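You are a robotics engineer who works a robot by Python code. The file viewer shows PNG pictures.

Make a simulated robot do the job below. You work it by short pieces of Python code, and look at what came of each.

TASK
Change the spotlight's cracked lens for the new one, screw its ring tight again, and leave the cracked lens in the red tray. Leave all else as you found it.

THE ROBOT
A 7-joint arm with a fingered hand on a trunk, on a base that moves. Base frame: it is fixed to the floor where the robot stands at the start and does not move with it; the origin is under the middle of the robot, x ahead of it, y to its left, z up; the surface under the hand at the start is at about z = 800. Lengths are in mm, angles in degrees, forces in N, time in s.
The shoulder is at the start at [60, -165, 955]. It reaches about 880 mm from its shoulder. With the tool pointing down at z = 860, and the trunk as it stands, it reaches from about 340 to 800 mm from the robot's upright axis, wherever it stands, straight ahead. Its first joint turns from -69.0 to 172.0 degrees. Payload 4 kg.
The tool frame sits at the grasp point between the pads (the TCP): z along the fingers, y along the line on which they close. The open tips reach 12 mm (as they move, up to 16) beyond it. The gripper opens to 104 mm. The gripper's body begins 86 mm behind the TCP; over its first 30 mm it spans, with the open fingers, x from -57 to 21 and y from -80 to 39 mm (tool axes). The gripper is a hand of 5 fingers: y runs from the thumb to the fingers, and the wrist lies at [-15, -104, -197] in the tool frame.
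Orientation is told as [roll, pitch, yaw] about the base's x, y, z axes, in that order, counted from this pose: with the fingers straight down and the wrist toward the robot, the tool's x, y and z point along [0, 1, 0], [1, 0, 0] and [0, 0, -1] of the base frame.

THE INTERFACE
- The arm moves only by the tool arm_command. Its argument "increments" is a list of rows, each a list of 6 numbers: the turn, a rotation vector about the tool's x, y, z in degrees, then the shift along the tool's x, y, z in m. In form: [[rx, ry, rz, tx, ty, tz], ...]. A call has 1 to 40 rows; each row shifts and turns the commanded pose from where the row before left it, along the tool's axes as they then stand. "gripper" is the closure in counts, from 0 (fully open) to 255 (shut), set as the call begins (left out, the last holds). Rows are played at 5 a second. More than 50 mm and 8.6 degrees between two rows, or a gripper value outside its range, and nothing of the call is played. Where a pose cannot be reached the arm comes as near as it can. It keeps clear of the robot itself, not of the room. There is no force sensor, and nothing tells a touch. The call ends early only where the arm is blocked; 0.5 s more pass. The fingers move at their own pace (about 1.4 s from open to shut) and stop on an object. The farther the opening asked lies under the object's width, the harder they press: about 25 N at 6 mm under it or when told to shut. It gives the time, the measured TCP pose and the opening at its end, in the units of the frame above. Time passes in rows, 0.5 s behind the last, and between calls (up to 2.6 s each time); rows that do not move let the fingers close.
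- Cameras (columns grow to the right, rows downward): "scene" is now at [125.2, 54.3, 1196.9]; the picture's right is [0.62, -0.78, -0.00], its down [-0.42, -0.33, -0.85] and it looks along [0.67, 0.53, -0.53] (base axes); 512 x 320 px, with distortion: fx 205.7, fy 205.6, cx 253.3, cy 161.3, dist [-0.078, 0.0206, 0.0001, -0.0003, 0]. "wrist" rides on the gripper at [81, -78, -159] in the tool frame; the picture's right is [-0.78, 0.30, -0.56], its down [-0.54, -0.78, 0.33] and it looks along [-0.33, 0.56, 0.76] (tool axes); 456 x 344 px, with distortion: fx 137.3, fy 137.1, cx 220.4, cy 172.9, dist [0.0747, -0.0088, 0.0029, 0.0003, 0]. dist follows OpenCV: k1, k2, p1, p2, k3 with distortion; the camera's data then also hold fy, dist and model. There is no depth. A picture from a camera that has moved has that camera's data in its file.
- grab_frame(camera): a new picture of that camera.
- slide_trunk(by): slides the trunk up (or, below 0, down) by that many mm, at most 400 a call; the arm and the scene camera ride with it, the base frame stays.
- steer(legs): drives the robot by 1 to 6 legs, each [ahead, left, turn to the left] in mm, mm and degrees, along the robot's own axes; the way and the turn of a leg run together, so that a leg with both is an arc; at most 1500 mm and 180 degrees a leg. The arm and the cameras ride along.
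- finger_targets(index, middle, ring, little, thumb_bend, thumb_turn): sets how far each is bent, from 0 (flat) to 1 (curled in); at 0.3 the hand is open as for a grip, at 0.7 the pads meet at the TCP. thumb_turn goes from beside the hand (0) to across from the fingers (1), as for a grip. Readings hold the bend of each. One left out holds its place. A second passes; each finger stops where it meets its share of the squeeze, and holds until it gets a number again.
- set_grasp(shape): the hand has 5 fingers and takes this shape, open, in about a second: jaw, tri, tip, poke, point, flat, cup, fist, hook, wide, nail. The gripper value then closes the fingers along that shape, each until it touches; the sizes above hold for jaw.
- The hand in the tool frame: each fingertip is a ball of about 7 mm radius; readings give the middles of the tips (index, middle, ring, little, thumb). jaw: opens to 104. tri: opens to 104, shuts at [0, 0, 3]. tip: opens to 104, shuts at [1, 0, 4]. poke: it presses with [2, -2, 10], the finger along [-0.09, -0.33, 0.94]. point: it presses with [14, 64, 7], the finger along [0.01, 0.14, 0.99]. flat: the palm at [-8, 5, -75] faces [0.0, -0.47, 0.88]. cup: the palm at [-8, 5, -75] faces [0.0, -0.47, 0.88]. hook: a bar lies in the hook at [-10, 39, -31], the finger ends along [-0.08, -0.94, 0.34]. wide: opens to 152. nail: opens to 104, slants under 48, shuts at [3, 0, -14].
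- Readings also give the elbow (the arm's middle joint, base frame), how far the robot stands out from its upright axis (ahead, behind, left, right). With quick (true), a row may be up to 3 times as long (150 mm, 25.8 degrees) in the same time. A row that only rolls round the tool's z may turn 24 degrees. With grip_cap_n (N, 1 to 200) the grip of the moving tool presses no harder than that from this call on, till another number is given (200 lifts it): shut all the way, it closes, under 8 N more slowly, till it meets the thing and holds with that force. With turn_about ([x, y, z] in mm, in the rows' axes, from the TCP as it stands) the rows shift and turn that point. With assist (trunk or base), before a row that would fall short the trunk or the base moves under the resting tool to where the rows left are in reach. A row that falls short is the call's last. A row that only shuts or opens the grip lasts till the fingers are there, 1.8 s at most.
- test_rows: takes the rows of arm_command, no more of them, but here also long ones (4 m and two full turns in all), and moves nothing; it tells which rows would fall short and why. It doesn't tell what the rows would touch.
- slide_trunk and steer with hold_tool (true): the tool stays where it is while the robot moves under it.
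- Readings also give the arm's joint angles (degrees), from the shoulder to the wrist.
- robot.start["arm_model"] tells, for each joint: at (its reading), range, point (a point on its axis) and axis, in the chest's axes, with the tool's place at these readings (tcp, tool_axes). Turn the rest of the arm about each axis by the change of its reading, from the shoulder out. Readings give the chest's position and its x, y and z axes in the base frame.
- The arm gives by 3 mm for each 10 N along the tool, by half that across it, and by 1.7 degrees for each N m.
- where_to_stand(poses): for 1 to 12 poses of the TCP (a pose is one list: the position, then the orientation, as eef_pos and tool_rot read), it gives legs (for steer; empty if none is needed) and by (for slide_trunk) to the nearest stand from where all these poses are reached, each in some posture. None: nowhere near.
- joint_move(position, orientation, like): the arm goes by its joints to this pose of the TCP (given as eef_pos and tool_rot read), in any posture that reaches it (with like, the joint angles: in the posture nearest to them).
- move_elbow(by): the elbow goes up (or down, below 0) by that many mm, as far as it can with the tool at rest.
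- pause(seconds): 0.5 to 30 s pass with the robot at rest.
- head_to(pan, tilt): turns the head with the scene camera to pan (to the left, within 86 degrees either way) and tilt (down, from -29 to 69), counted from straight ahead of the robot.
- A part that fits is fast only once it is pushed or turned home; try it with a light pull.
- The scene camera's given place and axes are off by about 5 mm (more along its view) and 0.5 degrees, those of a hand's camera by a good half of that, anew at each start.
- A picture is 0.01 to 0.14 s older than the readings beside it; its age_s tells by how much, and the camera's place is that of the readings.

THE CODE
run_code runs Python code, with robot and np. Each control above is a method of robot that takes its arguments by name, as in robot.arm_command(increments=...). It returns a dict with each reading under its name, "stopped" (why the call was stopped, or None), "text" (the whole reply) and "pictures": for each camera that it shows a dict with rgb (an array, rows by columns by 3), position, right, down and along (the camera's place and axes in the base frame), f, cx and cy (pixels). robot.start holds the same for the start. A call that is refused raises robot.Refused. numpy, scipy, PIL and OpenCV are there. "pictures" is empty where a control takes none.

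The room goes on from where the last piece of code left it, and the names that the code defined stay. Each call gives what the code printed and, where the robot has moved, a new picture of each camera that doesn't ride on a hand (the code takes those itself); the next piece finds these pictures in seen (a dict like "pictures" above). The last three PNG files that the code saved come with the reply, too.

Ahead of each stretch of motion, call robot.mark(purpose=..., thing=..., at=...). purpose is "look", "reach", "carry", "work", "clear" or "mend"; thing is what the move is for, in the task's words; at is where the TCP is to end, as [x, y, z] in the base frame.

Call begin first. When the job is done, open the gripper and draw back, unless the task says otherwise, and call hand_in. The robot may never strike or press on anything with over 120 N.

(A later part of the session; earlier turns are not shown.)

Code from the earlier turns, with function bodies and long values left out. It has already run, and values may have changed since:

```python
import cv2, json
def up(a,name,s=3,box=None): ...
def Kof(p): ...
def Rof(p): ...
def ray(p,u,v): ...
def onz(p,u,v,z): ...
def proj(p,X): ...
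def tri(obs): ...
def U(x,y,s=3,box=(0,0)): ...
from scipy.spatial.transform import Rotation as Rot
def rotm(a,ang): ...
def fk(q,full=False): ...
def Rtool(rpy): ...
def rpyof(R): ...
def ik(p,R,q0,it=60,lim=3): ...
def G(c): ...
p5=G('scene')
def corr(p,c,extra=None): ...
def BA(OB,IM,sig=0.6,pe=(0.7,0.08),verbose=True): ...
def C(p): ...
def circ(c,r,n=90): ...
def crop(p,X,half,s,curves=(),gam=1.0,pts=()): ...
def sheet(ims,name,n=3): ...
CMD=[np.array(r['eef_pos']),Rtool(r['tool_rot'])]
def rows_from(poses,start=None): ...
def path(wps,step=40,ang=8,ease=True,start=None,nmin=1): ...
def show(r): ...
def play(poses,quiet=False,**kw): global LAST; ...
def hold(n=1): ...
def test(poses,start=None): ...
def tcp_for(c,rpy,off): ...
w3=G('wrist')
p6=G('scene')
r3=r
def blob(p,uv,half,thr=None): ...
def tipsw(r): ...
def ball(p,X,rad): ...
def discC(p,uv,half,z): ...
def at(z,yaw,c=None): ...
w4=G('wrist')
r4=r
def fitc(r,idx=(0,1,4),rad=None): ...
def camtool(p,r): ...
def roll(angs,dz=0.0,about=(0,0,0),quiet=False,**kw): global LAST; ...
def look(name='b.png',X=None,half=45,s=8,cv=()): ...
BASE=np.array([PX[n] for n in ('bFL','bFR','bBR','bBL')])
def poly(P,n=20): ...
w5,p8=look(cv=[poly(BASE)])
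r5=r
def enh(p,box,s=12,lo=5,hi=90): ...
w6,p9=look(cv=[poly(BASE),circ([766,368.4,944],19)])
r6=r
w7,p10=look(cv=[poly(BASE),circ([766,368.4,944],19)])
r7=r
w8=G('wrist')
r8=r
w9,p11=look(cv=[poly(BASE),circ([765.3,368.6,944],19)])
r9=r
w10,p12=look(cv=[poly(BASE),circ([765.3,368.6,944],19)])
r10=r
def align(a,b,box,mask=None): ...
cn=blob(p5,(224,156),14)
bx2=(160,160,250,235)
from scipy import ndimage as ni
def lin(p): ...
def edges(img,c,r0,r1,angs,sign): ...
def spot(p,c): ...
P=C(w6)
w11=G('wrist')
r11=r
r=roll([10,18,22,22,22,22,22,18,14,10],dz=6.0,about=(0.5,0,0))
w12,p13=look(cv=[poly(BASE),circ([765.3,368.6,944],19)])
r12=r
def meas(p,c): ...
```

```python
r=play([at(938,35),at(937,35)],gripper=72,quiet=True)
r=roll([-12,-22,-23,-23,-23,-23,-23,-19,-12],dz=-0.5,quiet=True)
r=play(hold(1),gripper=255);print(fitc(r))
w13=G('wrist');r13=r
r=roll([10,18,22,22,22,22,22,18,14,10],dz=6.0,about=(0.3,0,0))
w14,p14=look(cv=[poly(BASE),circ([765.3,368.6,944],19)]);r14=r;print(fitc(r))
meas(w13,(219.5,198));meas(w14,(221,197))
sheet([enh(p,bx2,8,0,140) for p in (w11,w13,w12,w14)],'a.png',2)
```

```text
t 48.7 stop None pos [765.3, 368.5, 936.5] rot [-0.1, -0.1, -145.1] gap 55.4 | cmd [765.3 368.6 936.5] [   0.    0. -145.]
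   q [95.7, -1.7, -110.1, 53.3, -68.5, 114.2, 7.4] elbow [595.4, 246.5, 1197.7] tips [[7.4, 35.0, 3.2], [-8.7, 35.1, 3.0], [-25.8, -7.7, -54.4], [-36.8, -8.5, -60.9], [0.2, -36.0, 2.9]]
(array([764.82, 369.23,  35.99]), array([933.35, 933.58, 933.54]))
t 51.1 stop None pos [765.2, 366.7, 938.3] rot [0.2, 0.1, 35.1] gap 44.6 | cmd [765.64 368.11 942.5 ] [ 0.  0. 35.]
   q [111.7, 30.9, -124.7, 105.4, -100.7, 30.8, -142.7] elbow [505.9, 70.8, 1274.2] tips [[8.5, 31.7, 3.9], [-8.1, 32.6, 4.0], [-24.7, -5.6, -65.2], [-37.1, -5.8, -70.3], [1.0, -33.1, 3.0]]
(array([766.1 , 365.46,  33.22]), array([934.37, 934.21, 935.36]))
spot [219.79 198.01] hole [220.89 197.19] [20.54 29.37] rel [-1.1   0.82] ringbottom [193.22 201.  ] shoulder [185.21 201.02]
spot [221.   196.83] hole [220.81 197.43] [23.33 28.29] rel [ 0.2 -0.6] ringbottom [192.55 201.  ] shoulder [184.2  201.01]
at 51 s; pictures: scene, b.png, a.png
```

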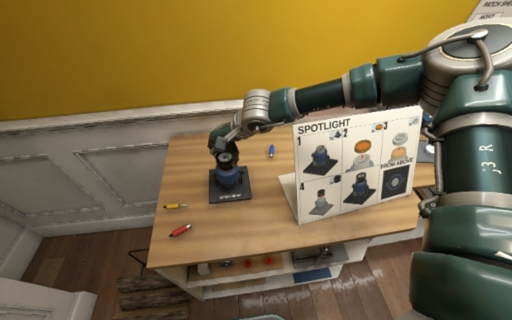

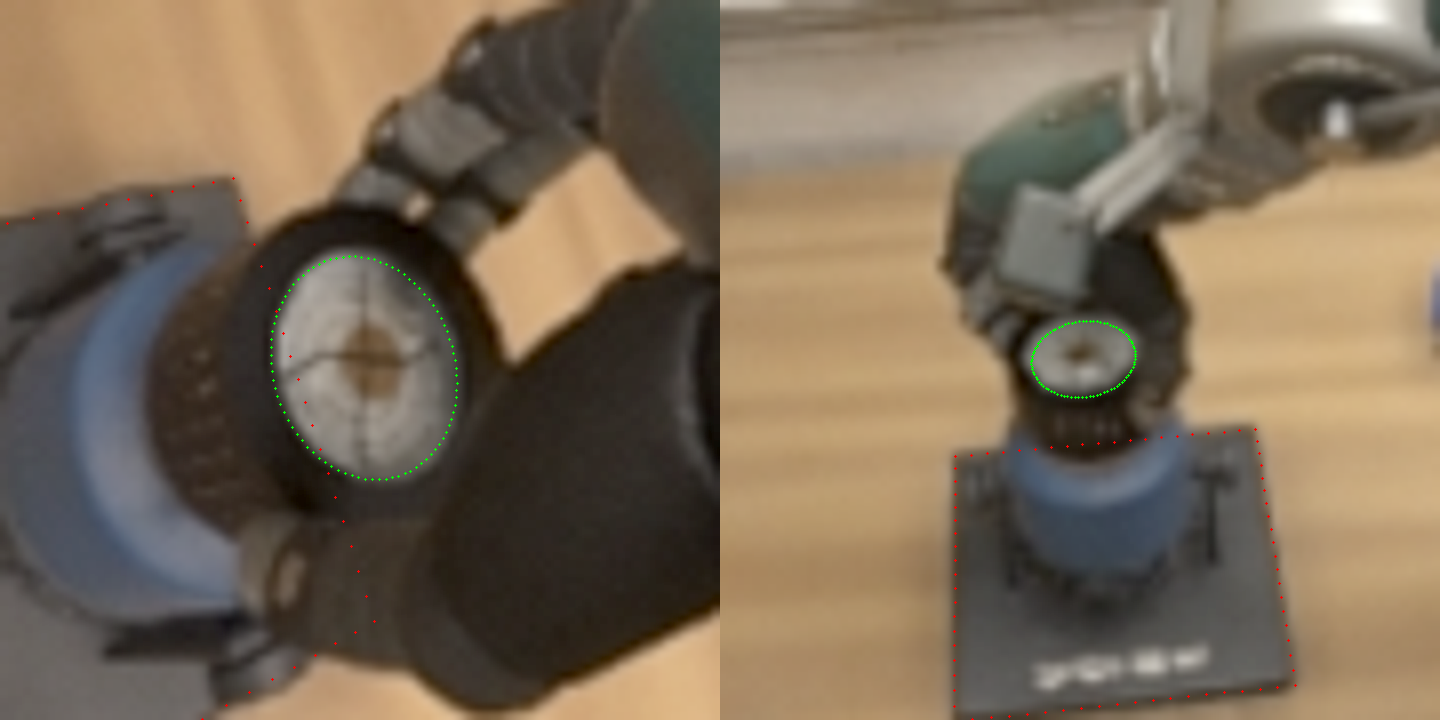

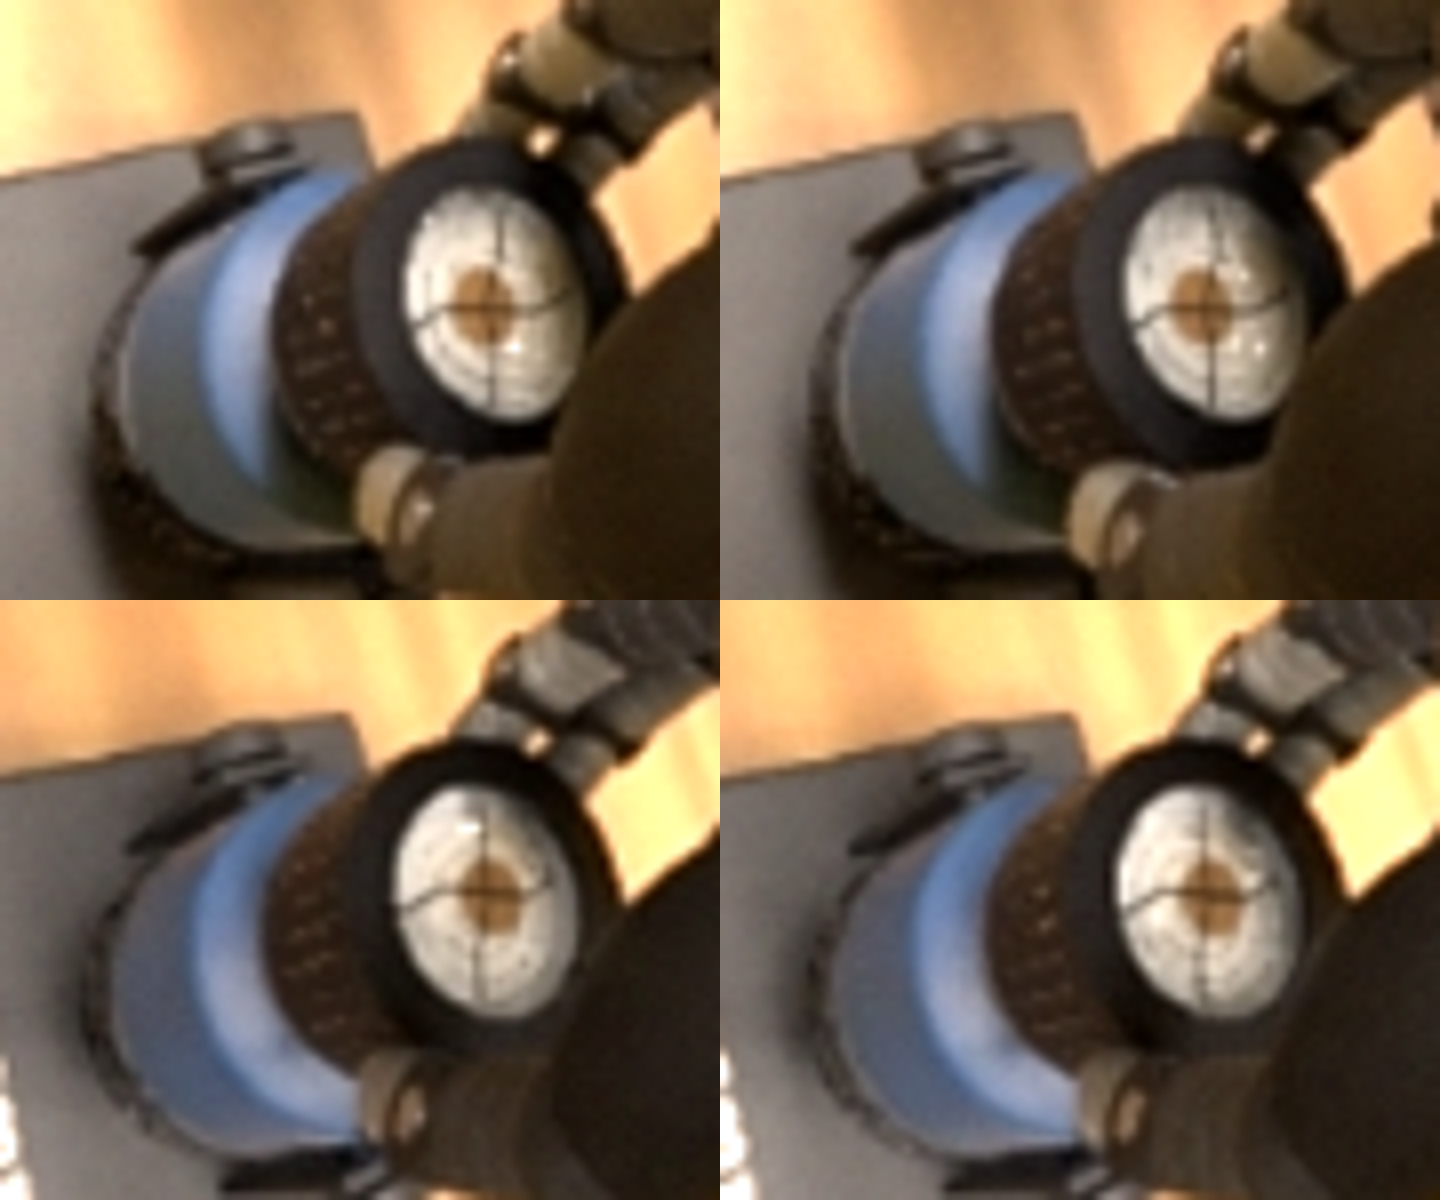

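```python
def edge50(img,c,r0,r1,angs):
    out=[]
    for a in angs:
        d=np.array([np.cos(a),np.sin(a)]);t=np.arange(r0,r1,0.05);P=c+t[:,None]*d
        v=ni.map_coordinates(img,[P[:,1],P[:,0]],order=3);g=-np.gradient(v);k=np.argmax(ni.gaussian_filter1d(g,8))
        lo,hi=max(k-36,0),min(k+36,len(t));wg=np.clip(g[lo:hi],0,None)**2;out.append((t[lo:hi]*wg).sum()/wg.sum())
    return np.array(out)
for n,p,ref in [('w4 0',w4,w4),('w8 180',w8,w4),('w11 360',w11,w4),('w13 540',w13,w4),('w6 180',w6,w6),('w7 180p',w7,w6),('w9 360',w9,w6),('w10 360p',w10,w6),('w12 540p',w12,w6),('w14 720p',w14,w6)]:
    g=p['rgb'].astype(float).mean(2);c=np.array([221,197.5])
    L=edge50(g,c,7,16,np.radians(np.linspace(135,195,15))).mean();Rr=edge50(g,c,7,16,np.radians(np.linspace(-45,15,15))).mean()
    print(n,'L %.2f R %.2f'%(L,Rr),'lens',align(ref,p,(214,189,229,206)),'yoke',align(ref,p,(172,170,200,184)),'ringtop',align(ref,p,(208,174,240,182)))
for n,p in [('p6',p6),('p9',p9),('p10',p10),('p11',p11),('p12',p12),('p13',p13),('p14',p14)]:
    g=p['rgb'].astype(float).mean(2);c=np.array([224.8,157])
    lo=edge50(g,c,2,8,np.radians(np.linspace(60,120,9))).mean();hi=edge50(g,c,2.5,8,np.radians(np.linspace(-120,-60,9))).mean()
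    b=align(p5,p,(203,185,256,206));print(n,'lo %.2f hi %.2f'%(lo-b[1],-hi-b[1]),b)
sheet([enh(p,(208,143,244,183),12,0,140) for p in (p9,p11,p13,p14)],'a.png',4)
```

```text
w4 0 L 11.29 R 11.21 lens [0.0, 0.0, 1.0] yoke [0.0, 0.0, 1.0] ringtop [0.0, 0.0, 1.0]
w8 180 L 11.40 R 10.26 lens [-0.56, 0.28, 0.95] yoke [0.04, 0.52, 0.99] ringtop [-0.15, 0.28, 0.99]
w11 360 L 10.70 R 8.92 lens [-0.29, -0.11, 0.95] yoke [0.31, 0.19, 1.0] ringtop [0.38, -0.01, 0.98]
w13 540 L 10.60 R 9.27 lens [-0.41, -0.04, 0.91] yoke [0.06, 0.38, 0.99] ringtop [0.25, -0.47, 0.98]
w6 180 L 11.53 R 10.43 lens [0.0, 0.0, 1.0] yoke [0.0, 0.0, 1.0] ringtop [0.0, 0.0, 1.0]
w7 180p L 11.76 R 11.11 lens [-0.37, 0.1, 0.96] yoke [-0.01, -0.06, 1.0] ringtop [-0.09, -0.04, 1.0]
w9 360 L 11.97 R 10.69 lens [-0.77, 0.73, 0.92] yoke [-0.01, 0.65, 0.99] ringtop [-0.2, 0.39, 0.98]
w10 360p L 12.57 R 10.12 lens [-1.14, 0.96, 0.93] yoke [-0.22, 0.73, 0.99] ringtop [-0.49, 0.48, 0.97]
w12 540p L 11.89 R 10.70 lens [-1.19, 0.34, 0.94] yoke [-0.44, 0.26, 1.0] ringtop [-0.19, -0.12, 0.99]
w14 720p L 11.65 R 10.32 lens [-1.03, 0.52, 0.94] yoke [-0.01, 0.4, 0.99] ringtop [-0.08, -0.11, 0.98]
p6 lo 4.58 hi -5.12 [0.75, 0.42, 0.96]
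p9 lo 4.30 hi -5.16 [0.76, 0.19, 0.97]
p10 lo 4.47 hi -5.28 [0.73, 0.28, 0.96]
p11 lo 4.25 hi -5.31 [0.74, 0.32, 0.96]
p12 lo 4.29 hi -5.32 [0.72, 0.39, 0.96]
p13 lo 3.86 hi -5.39 [0.73, 0.38, 0.96]
p14 lo 3.61 hi -5.53 [0.49, 0.62, 0.97]
at 51 s; pictures: a.png
```

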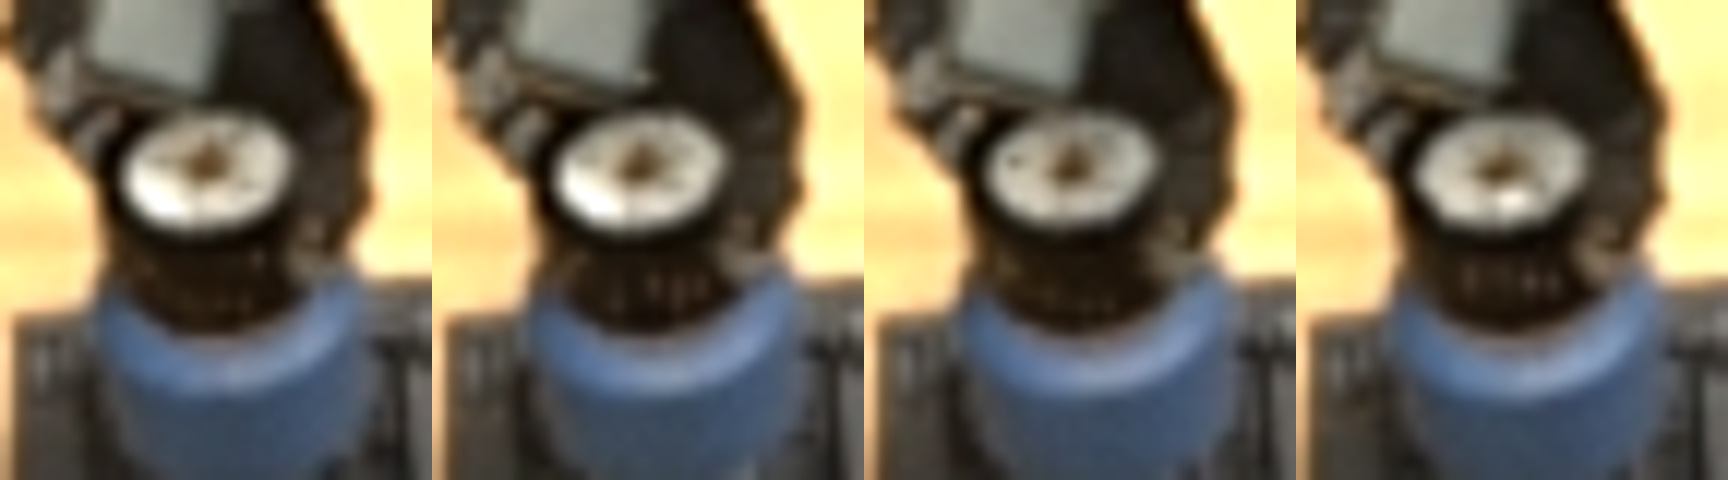

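```python
def rise(p):
    g=p['rgb'].astype(float).mean(2);b=align(p5,p,(203,185,256,206));c=np.array([224.2+b[0],156.2+b[1]])
    lo=edge50(g,c,2,8,np.radians(np.linspace(60,120,9))).mean();hi=edge50(g,c,2.5,8,np.radians(np.linspace(-120,-60,9))).mean()
    return round(-((lo-hi)/2-0.12)/0.23,2)
print([rise(p) for p in (p5,p6,p9,p11,p13,p14)])
r=play([at(938,35),at(937,35)],gripper=72,quiet=True)
r=roll([-12,-22,-23,-23,-23,-23,-23,-19,-12],dz=0,quiet=True)
r=play(hold(1),gripper=255);print(fitc(r))
r=roll([10,18,22,22,22,22,22,18,14,10],dz=5.5,about=(0.3,0,0))
w15,p15=look(cv=[poly(BASE),circ([765.3,368.6,944],19)]);r15=r;print(fitc(r),rise(p15))
```

```text
[np.float64(-1.13), np.float64(-1.73), np.float64(-1.05), np.float64(-0.61), np.float64(0.39), np.float64(1.14)]
t 56.3 stop None pos [764.1, 369.7, 934.9] rot [-0.1, -0.2, -144.8] gap 46.1 | cmd [765.3 368.6 937. ] [   0.    0. -145.]
   q [95.9, -1.7, -110.7, 53.5, -68.1, 113.9, 7.3] elbow [591.2, 249.8, 1200.4] tips [[8.5, 31.6, 4.1], [-8.7, 31.8, 3.8], [-25.3, -6.8, -59.9], [-35.8, -7.7, -65.5], [0.1, -33.1, 2.9]]
(array([763.92, 370.16,  32.98]), array([930.9 , 931.23, 931.88]))
t 58.8 stop None pos [766.1, 368.1, 938.6] rot [-0.3, 0.4, 34.8] gap 43.7 | cmd [765.64 368.11 942.5 ] [ 0.  0. 35.]
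   q [112.2, 30.7, -124.7, 105.6, -101.0, 31.3, -141.9] elbow [507.7, 73.9, 1278.6] tips [[9.4, 32.8, 3.7], [-9.3, 31.3, 3.8], [-24.5, -4.7, -65.0], [-37.2, -4.9, -69.6], [0.1, -33.1, 2.9]]
(array([764.73, 370.3 ,  33.34]), array([934.62, 934.63, 935.93])) 2.31
at 59 s; pictures: scene, b.png
```

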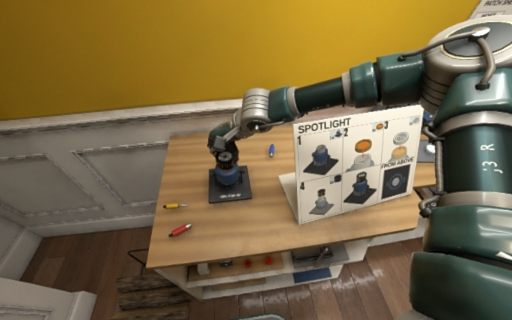

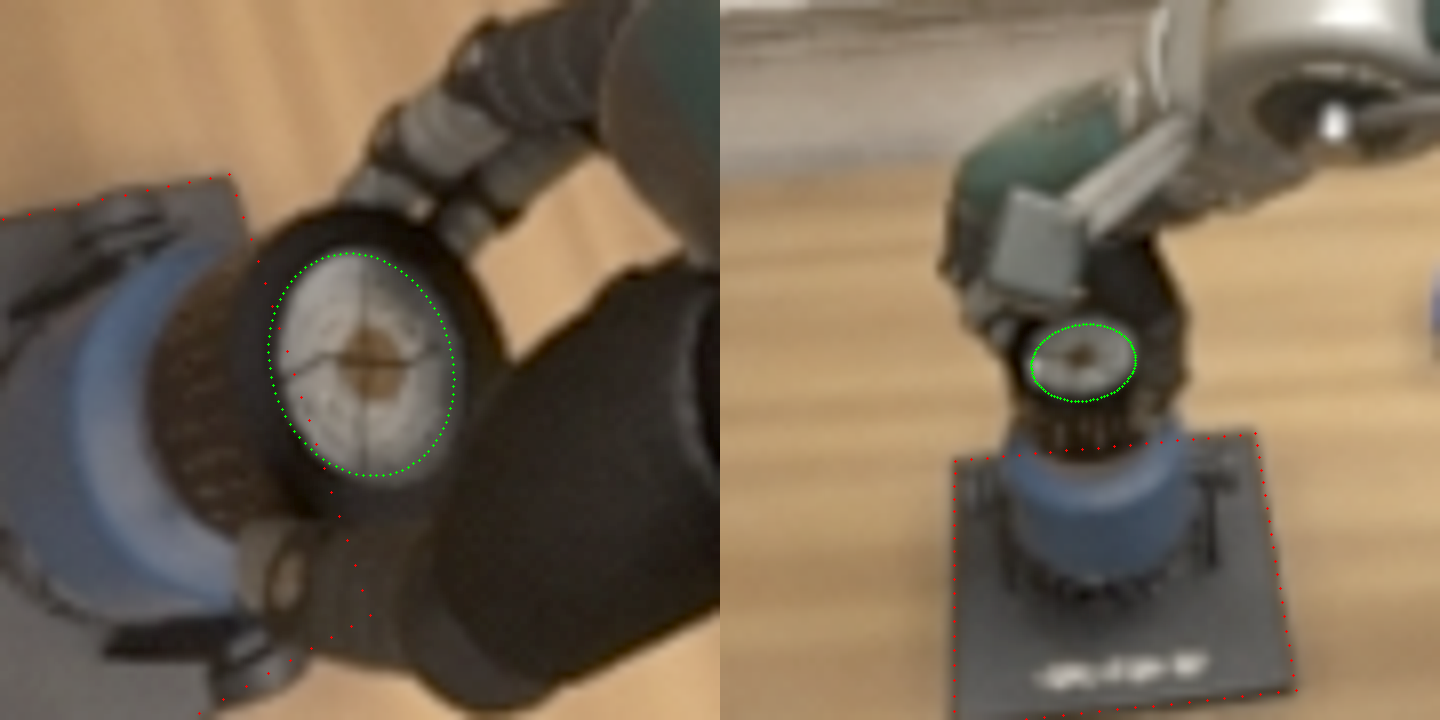

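```python
NS=5;prev=rise(p15)
for k in range(2):
    z0=937.5+0.7*k
    r=play([at(z0+1,35),at(z0,35)],gripper=72,quiet=True)
    r=roll([-12,-22,-23,-23,-23,-23,-23,-19,-12],dz=0,quiet=True)
    r=play(hold(1),gripper=255,quiet=True);print(r['eef_pos'],fitc(r)[0])
    r=roll([10,18,22,22,22,22,22,18,14,10],dz=5.5,about=(0.3,0,0));NS+=1
    w16,p16=look(cv=[poly(BASE),circ([765.3,368.6,944],19)]);r16=r;rs=rise(p16);print(NS,fitc(r),rs)
    if r['stopped'] or r['eef_pos'][2]>CMD[0][2]-1.8 or rs-prev>2.3: break
    prev=rs
```

```text
[764.5, 370.3, 936.5] [765.45 367.74  32.81]
t 67.7 stop None pos [765.0, 366.1, 939.1] rot [0.3, 0.1, 35.2] gap 43.8 | cmd [765.64 368.11 943.  ] [ 0.  0. 35.]
   q [111.5, 31.4, -123.7, 105.5, -100.3, 31.7, -143.4] elbow [502.6, 69.6, 1270.9] tips [[8.5, 32.1, 4.2], [-8.9, 31.1, 3.6], [-24.6, -5.3, -64.8], [-36.4, -6.9, -70.4], [1.0, -32.7, 2.9]]
6 (array([764.11, 367.47,  32.77]), array([934.89, 935.4 , 936.26])) 2.7
[764.0, 367.8, 936.0] [764.75 367.    32.96]
t 76.3 stop None pos [765.3, 367.1, 944.7] rot [0.1, 0.1, 35.0] gap 44.9 | cmd [765.64 368.11 943.7 ] [ 0.  0. 35.]
   q [112.8, 30.9, -124.6, 105.5, -99.1, 31.1, -143.4] elbow [502.2, 70.7, 1274.9] tips [[9.2, 31.8, 4.4], [-9.4, 31.1, 4.4], [-25.2, -5.1, -66.4], [-36.5, -5.8, -69.5], [0.3, -33.1, 3.4]]
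7 (array([764.54, 367.91,  32.96]), array([940.26, 940.23, 941.36])) 5.77
at 76 s; pictures: scene, b.png
```

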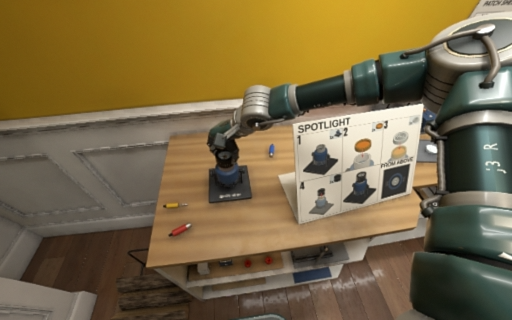

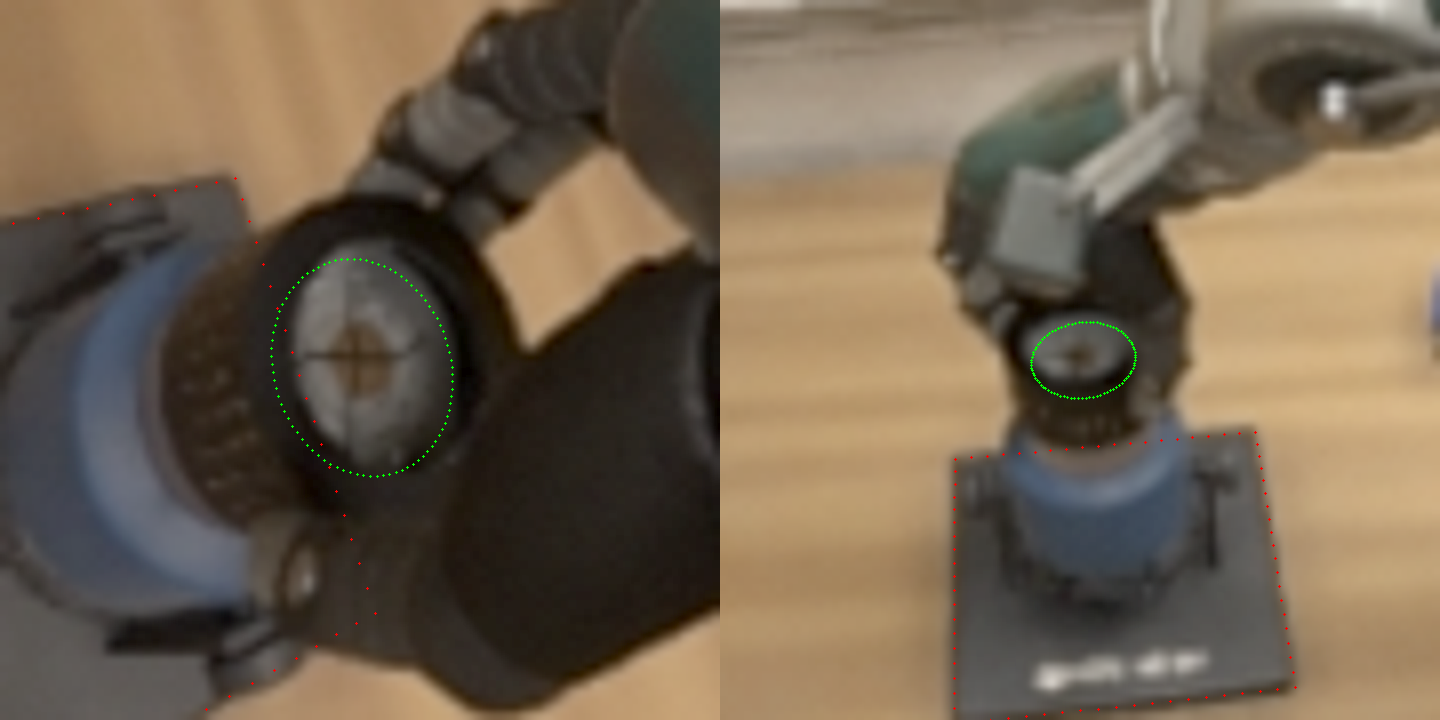

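```python
AXC=np.array([764.7,368.3])
robot.mark(purpose="carry", thing="spotlight's ring", at=[640,400,824])
c0=CMD[0].copy()
r=play([(c0+[0,0.3,dz],CMD[1]) for dz in (4,10,17,25,35,46)])
w17,p17=look(half=45);r17=r
pl=path([([720,380,995],[0,0,28]),([650,398,960],[0,0,15]),([640,400,850],[0,0,10])],step=35)
t=test(pl+[(np.array([640,400,820.]),Rtool([0,0,10]))])
```

```text
t 78.1 stop None pos [764.7, 367.3, 992.4] rot [0.1, 0.1, 34.8] gap 44.9 | cmd [765.64 368.41 989.7 ] [ 0.  0. 35.]
   q [117.3, 32.0, -122.0, 105.5, -90.4, 35.0, -149.1] elbow [488.9, 65.2, 1301.1] tips [[9.2, 31.8, 4.4], [-9.4, 31.1, 4.4], [-25.2, -5.1, -66.4], [-36.5, -5.8, -69.5], [0.3, -33.1, 3.4]]
every row is in reach
fingertips at the last pose, as now bent (base frame): [[670.0, 415.0, 816.0], [672.0, 397.0, 816.0], [639.0, 375.0, 886.0], [640.0, 363.0, 890.0], [607.0, 395.0, 817.0]]
at 78 s; pictures: scene, b.png
```

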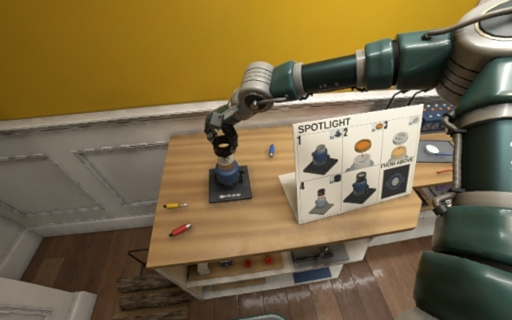

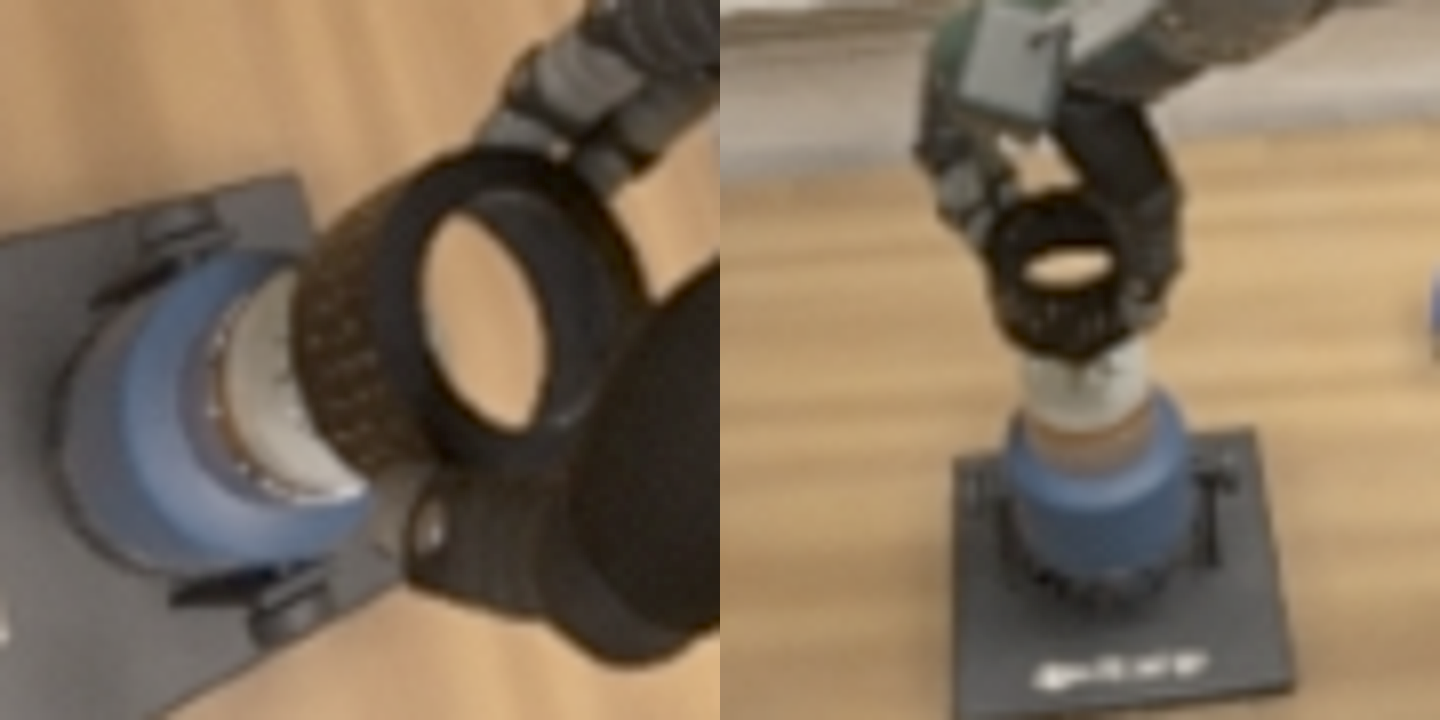

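```python
# wrist camera in the tool frame (nominal mount + fitted offset)
Rs_=[camtool(p,r_)[1] for p,r_ in [(w3,r3),(w4,r4),(w5,r5),(w6,r6),(w7,r7),(w8,r8),(w9,r9),(w10,r10),(w11,r11),(w12,r12),(w13,r13),(w14,r14),(w15,r15),(w16,r16),(w17,r17)]]
Ps_=[camtool(p,r_)[0] for p,r_ in [(w3,r3),(w4,r4),(w5,r5),(w6,r6),(w7,r7),(w8,r8),(w9,r9),(w10,r10),(w11,r11),(w12,r12),(w13,r13),(w14,r14),(w15,r15),(w16,r16),(w17,r17)]]
print(np.mean(Ps_,0),np.std(Ps_,0))
RT=Rot.from_matrix(Rs_).mean().as_matrix();PTt=np.mean(Ps_,0)
def TW(p):
    q=dict(p);q['position']=PTt.copy();q['right'],q['down'],q['along']=RT;return q
for zt,zb in [(-12,19)]:
    cv=[circ([0,0,zt],28.5),circ([0,0,zt],19),circ([0,0,zb],28.5),circ([0,0,zb],25)]
    a=crop(TW(w17),[0,0,0],36,14,cv,0.55)[0];b=crop(TW(w17),[0,0,0],36,14,[],0.55)[0]
sheet([a,b],'a.png')
```

```text
[  80.88  -78.57 -159.37] [1.12 0.95 0.73]
at 78 s; pictures: none, as the robot has not moved
```

View /workdir/runs/start0/a.png

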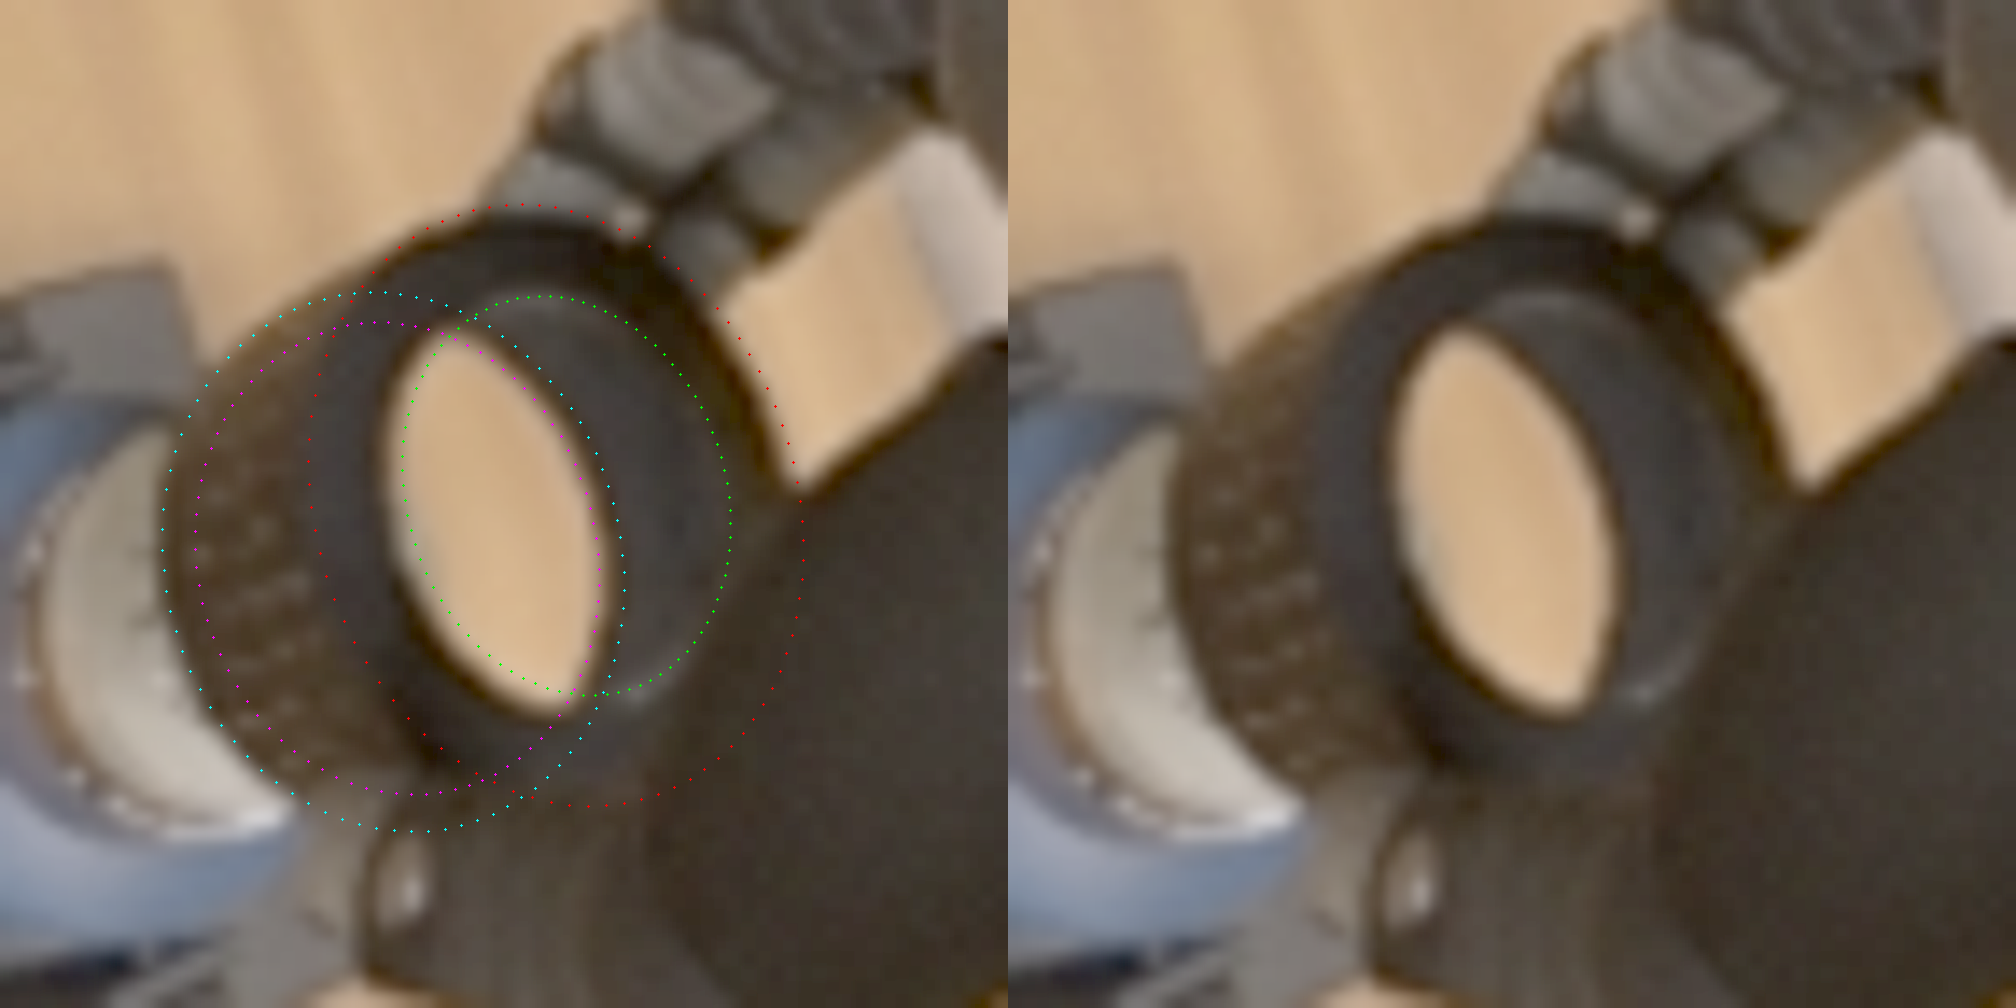

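```python
RP=np.array([625.,398]);RY=20
robot.mark(purpose="carry", thing="spotlight's ring", at=[625,398,822])
pl=path([([715,380,995],[0,0,30]),([640,394,955],[0,0,23]),([625,398,870],[0,0,RY]),([625,398,832],[0,0,RY])],step=36)
pl+=[(np.array([625,398,z]),Rtool([0,0,RY])) for z in (826,822,820)]
t=test(pl)
if 'every row is in reach' in t:
    r=play(pl)
    w18,p18=look(X=[625,398,820]);r18=r
    up(p18['rgb'],'a.png',3)
```

```text
every row is in reach
fingertips at the last pose, as now bent (base frame): [[652.0, 418.0, 816.0], [657.0, 401.0, 816.0], [629.0, 373.0, 886.0], [632.0, 362.0, 890.0], [594.0, 387.0, 817.0]]
t 81.0 stop None pos [625.1, 397.7, 820.7] rot [-0.1, 0.2, 20.2] gap 44.4 | cmd [625. 398. 820.] [ 0.  0. 20.]
   q [92.0, 31.0, -124.7, 128.7, -153.3, 58.3, -87.1] elbow [522.1, 69.0, 1170.3] tips [[9.2, 31.1, 3.5], [-9.4, 31.1, 4.4], [-24.9, -3.7, -65.8], [-36.5, -5.8, -69.5], [-0.6, -32.6, 3.3]]
at 81 s; pictures: scene, b.png, a.png
```

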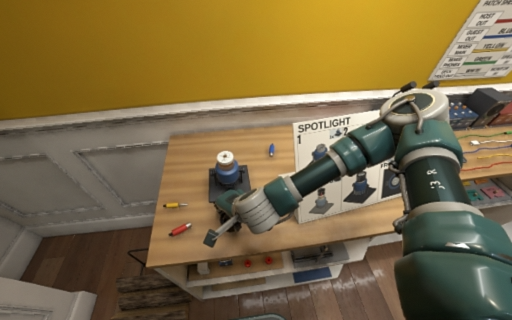

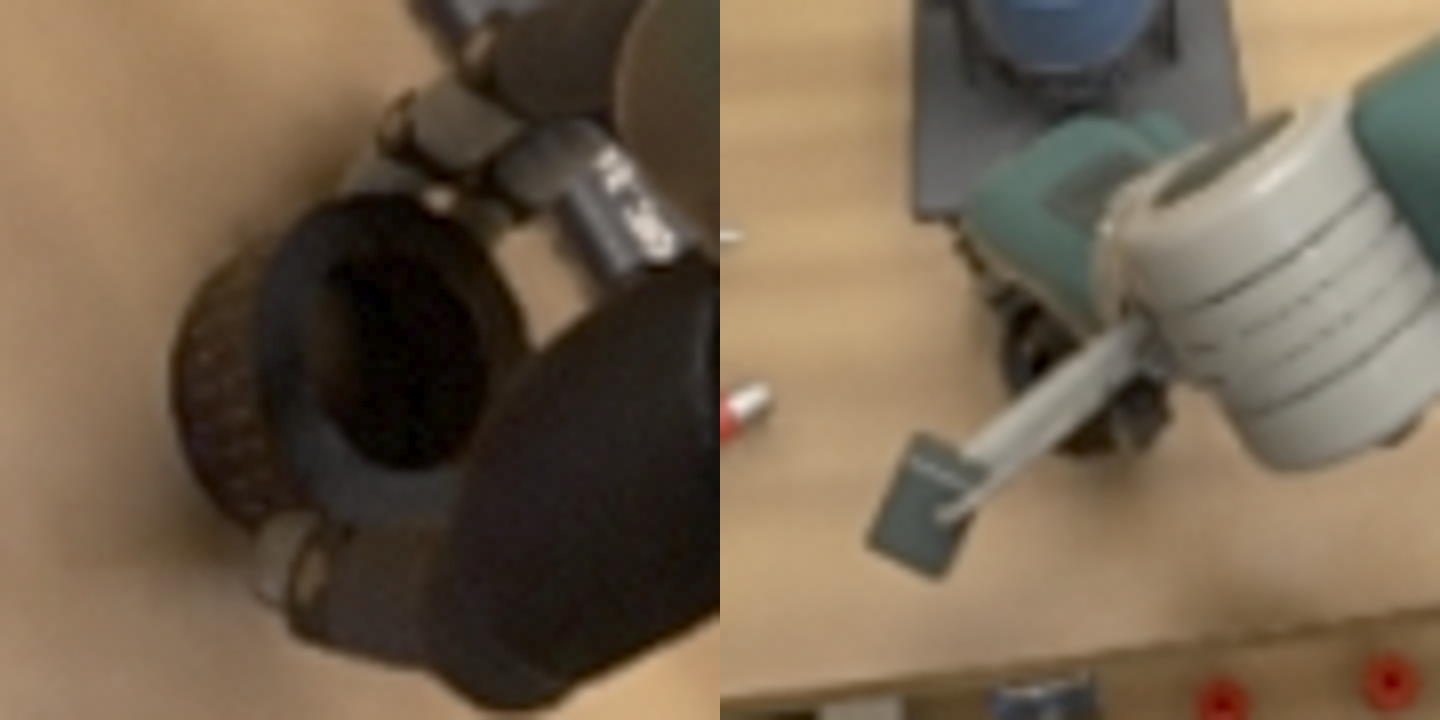

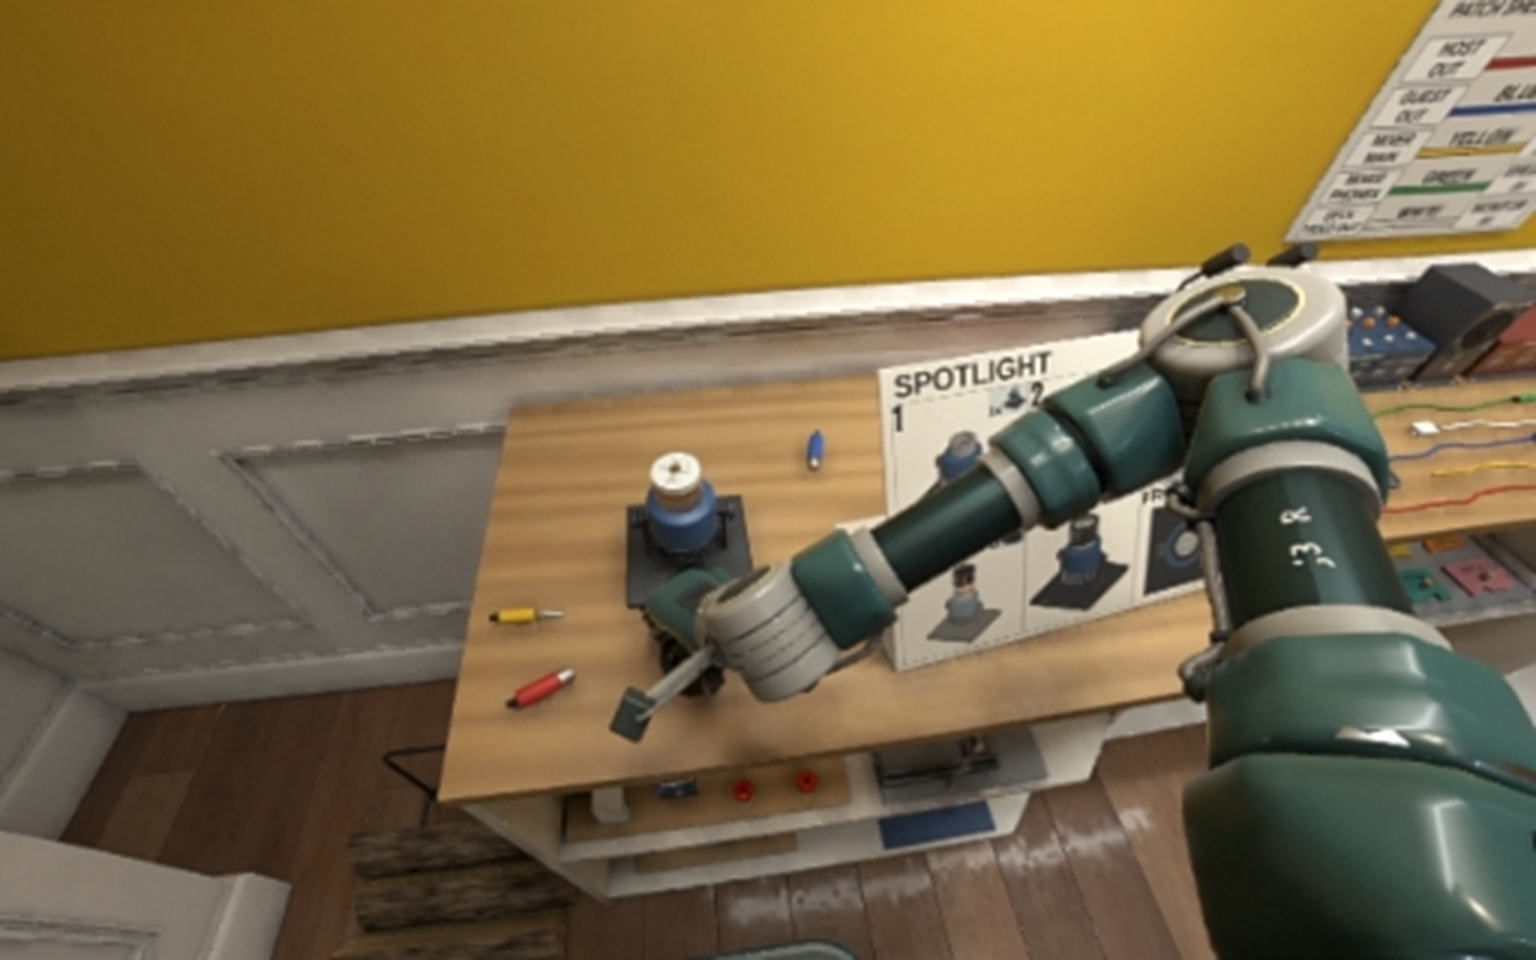

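```python
robot.mark(purpose="clear", thing="spotlight's ring", at=[625,398,870])
r=play([(np.array([625,398,818.8]),CMD[1])]+[(np.array([625,398,818.8]),CMD[1])]*2,gripper=75);r19=r;w19=G('wrist')
robot.mark(purpose="reach", thing="cracked lens", at=[765,368,943])
pl=path([([625,398,860],[0,0,RY]),([640,395,945],[0,0,0]),([700,382,992],[0,0,-42]),([764.7,368.3,975],[0,0,-80])],step=38)
t=test(pl)
if 'every row is in reach' in t:
    r=play(pl,gripper=75)
    w20,p20=look(X=[765,368,935],half=30,s=14);r20=r
    up(w20['rgb'],'a.png',3)
```

```text
t 82.0 stop None pos [624.0, 398.2, 818.5] rot [-0.1, 0.2, 20.2] gap 68.3 | cmd [625.  398.  818.8] [ 0.  0. 20.]
   q [91.8, 31.1, -124.8, 128.5, -153.5, 58.1, -87.0] elbow [519.4, 68.3, 1169.7] tips [[9.3, 40.4, 4.3], [-8.9, 40.8, 3.9], [-24.9, -6.3, -64.3], [-37.4, -6.0, -69.2], [0.4, -42.7, 3.6]]
every row is in reach
fingertips at the last pose, as now bent (base frame): [[781.0, 329.0, 971.0], [763.0, 327.0, 971.0], [739.0, 369.0, 1039.0], [727.0, 369.0, 1044.0], [757.0, 411.0, 972.0]]
t 85.5 stop None pos [763.2, 368.2, 974.9] rot [0.2, 0.0, -80.1] gap 73.4 | cmd [764.7 368.3 975. ] [  0.   0. -80.]
   q [105.0, 6.8, -109.2, 86.3, -95.0, 104.6, -35.4] elbow [575.0, 202.7, 1254.6] tips [[8.7, 44.6, 5.0], [-9.2, 44.0, 4.2], [-24.6, -7.7, -55.1], [-36.4, -8.9, -62.3], [-0.8, -44.8, 2.7]]
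at 85 s; pictures: scene, b.png, a.png
```

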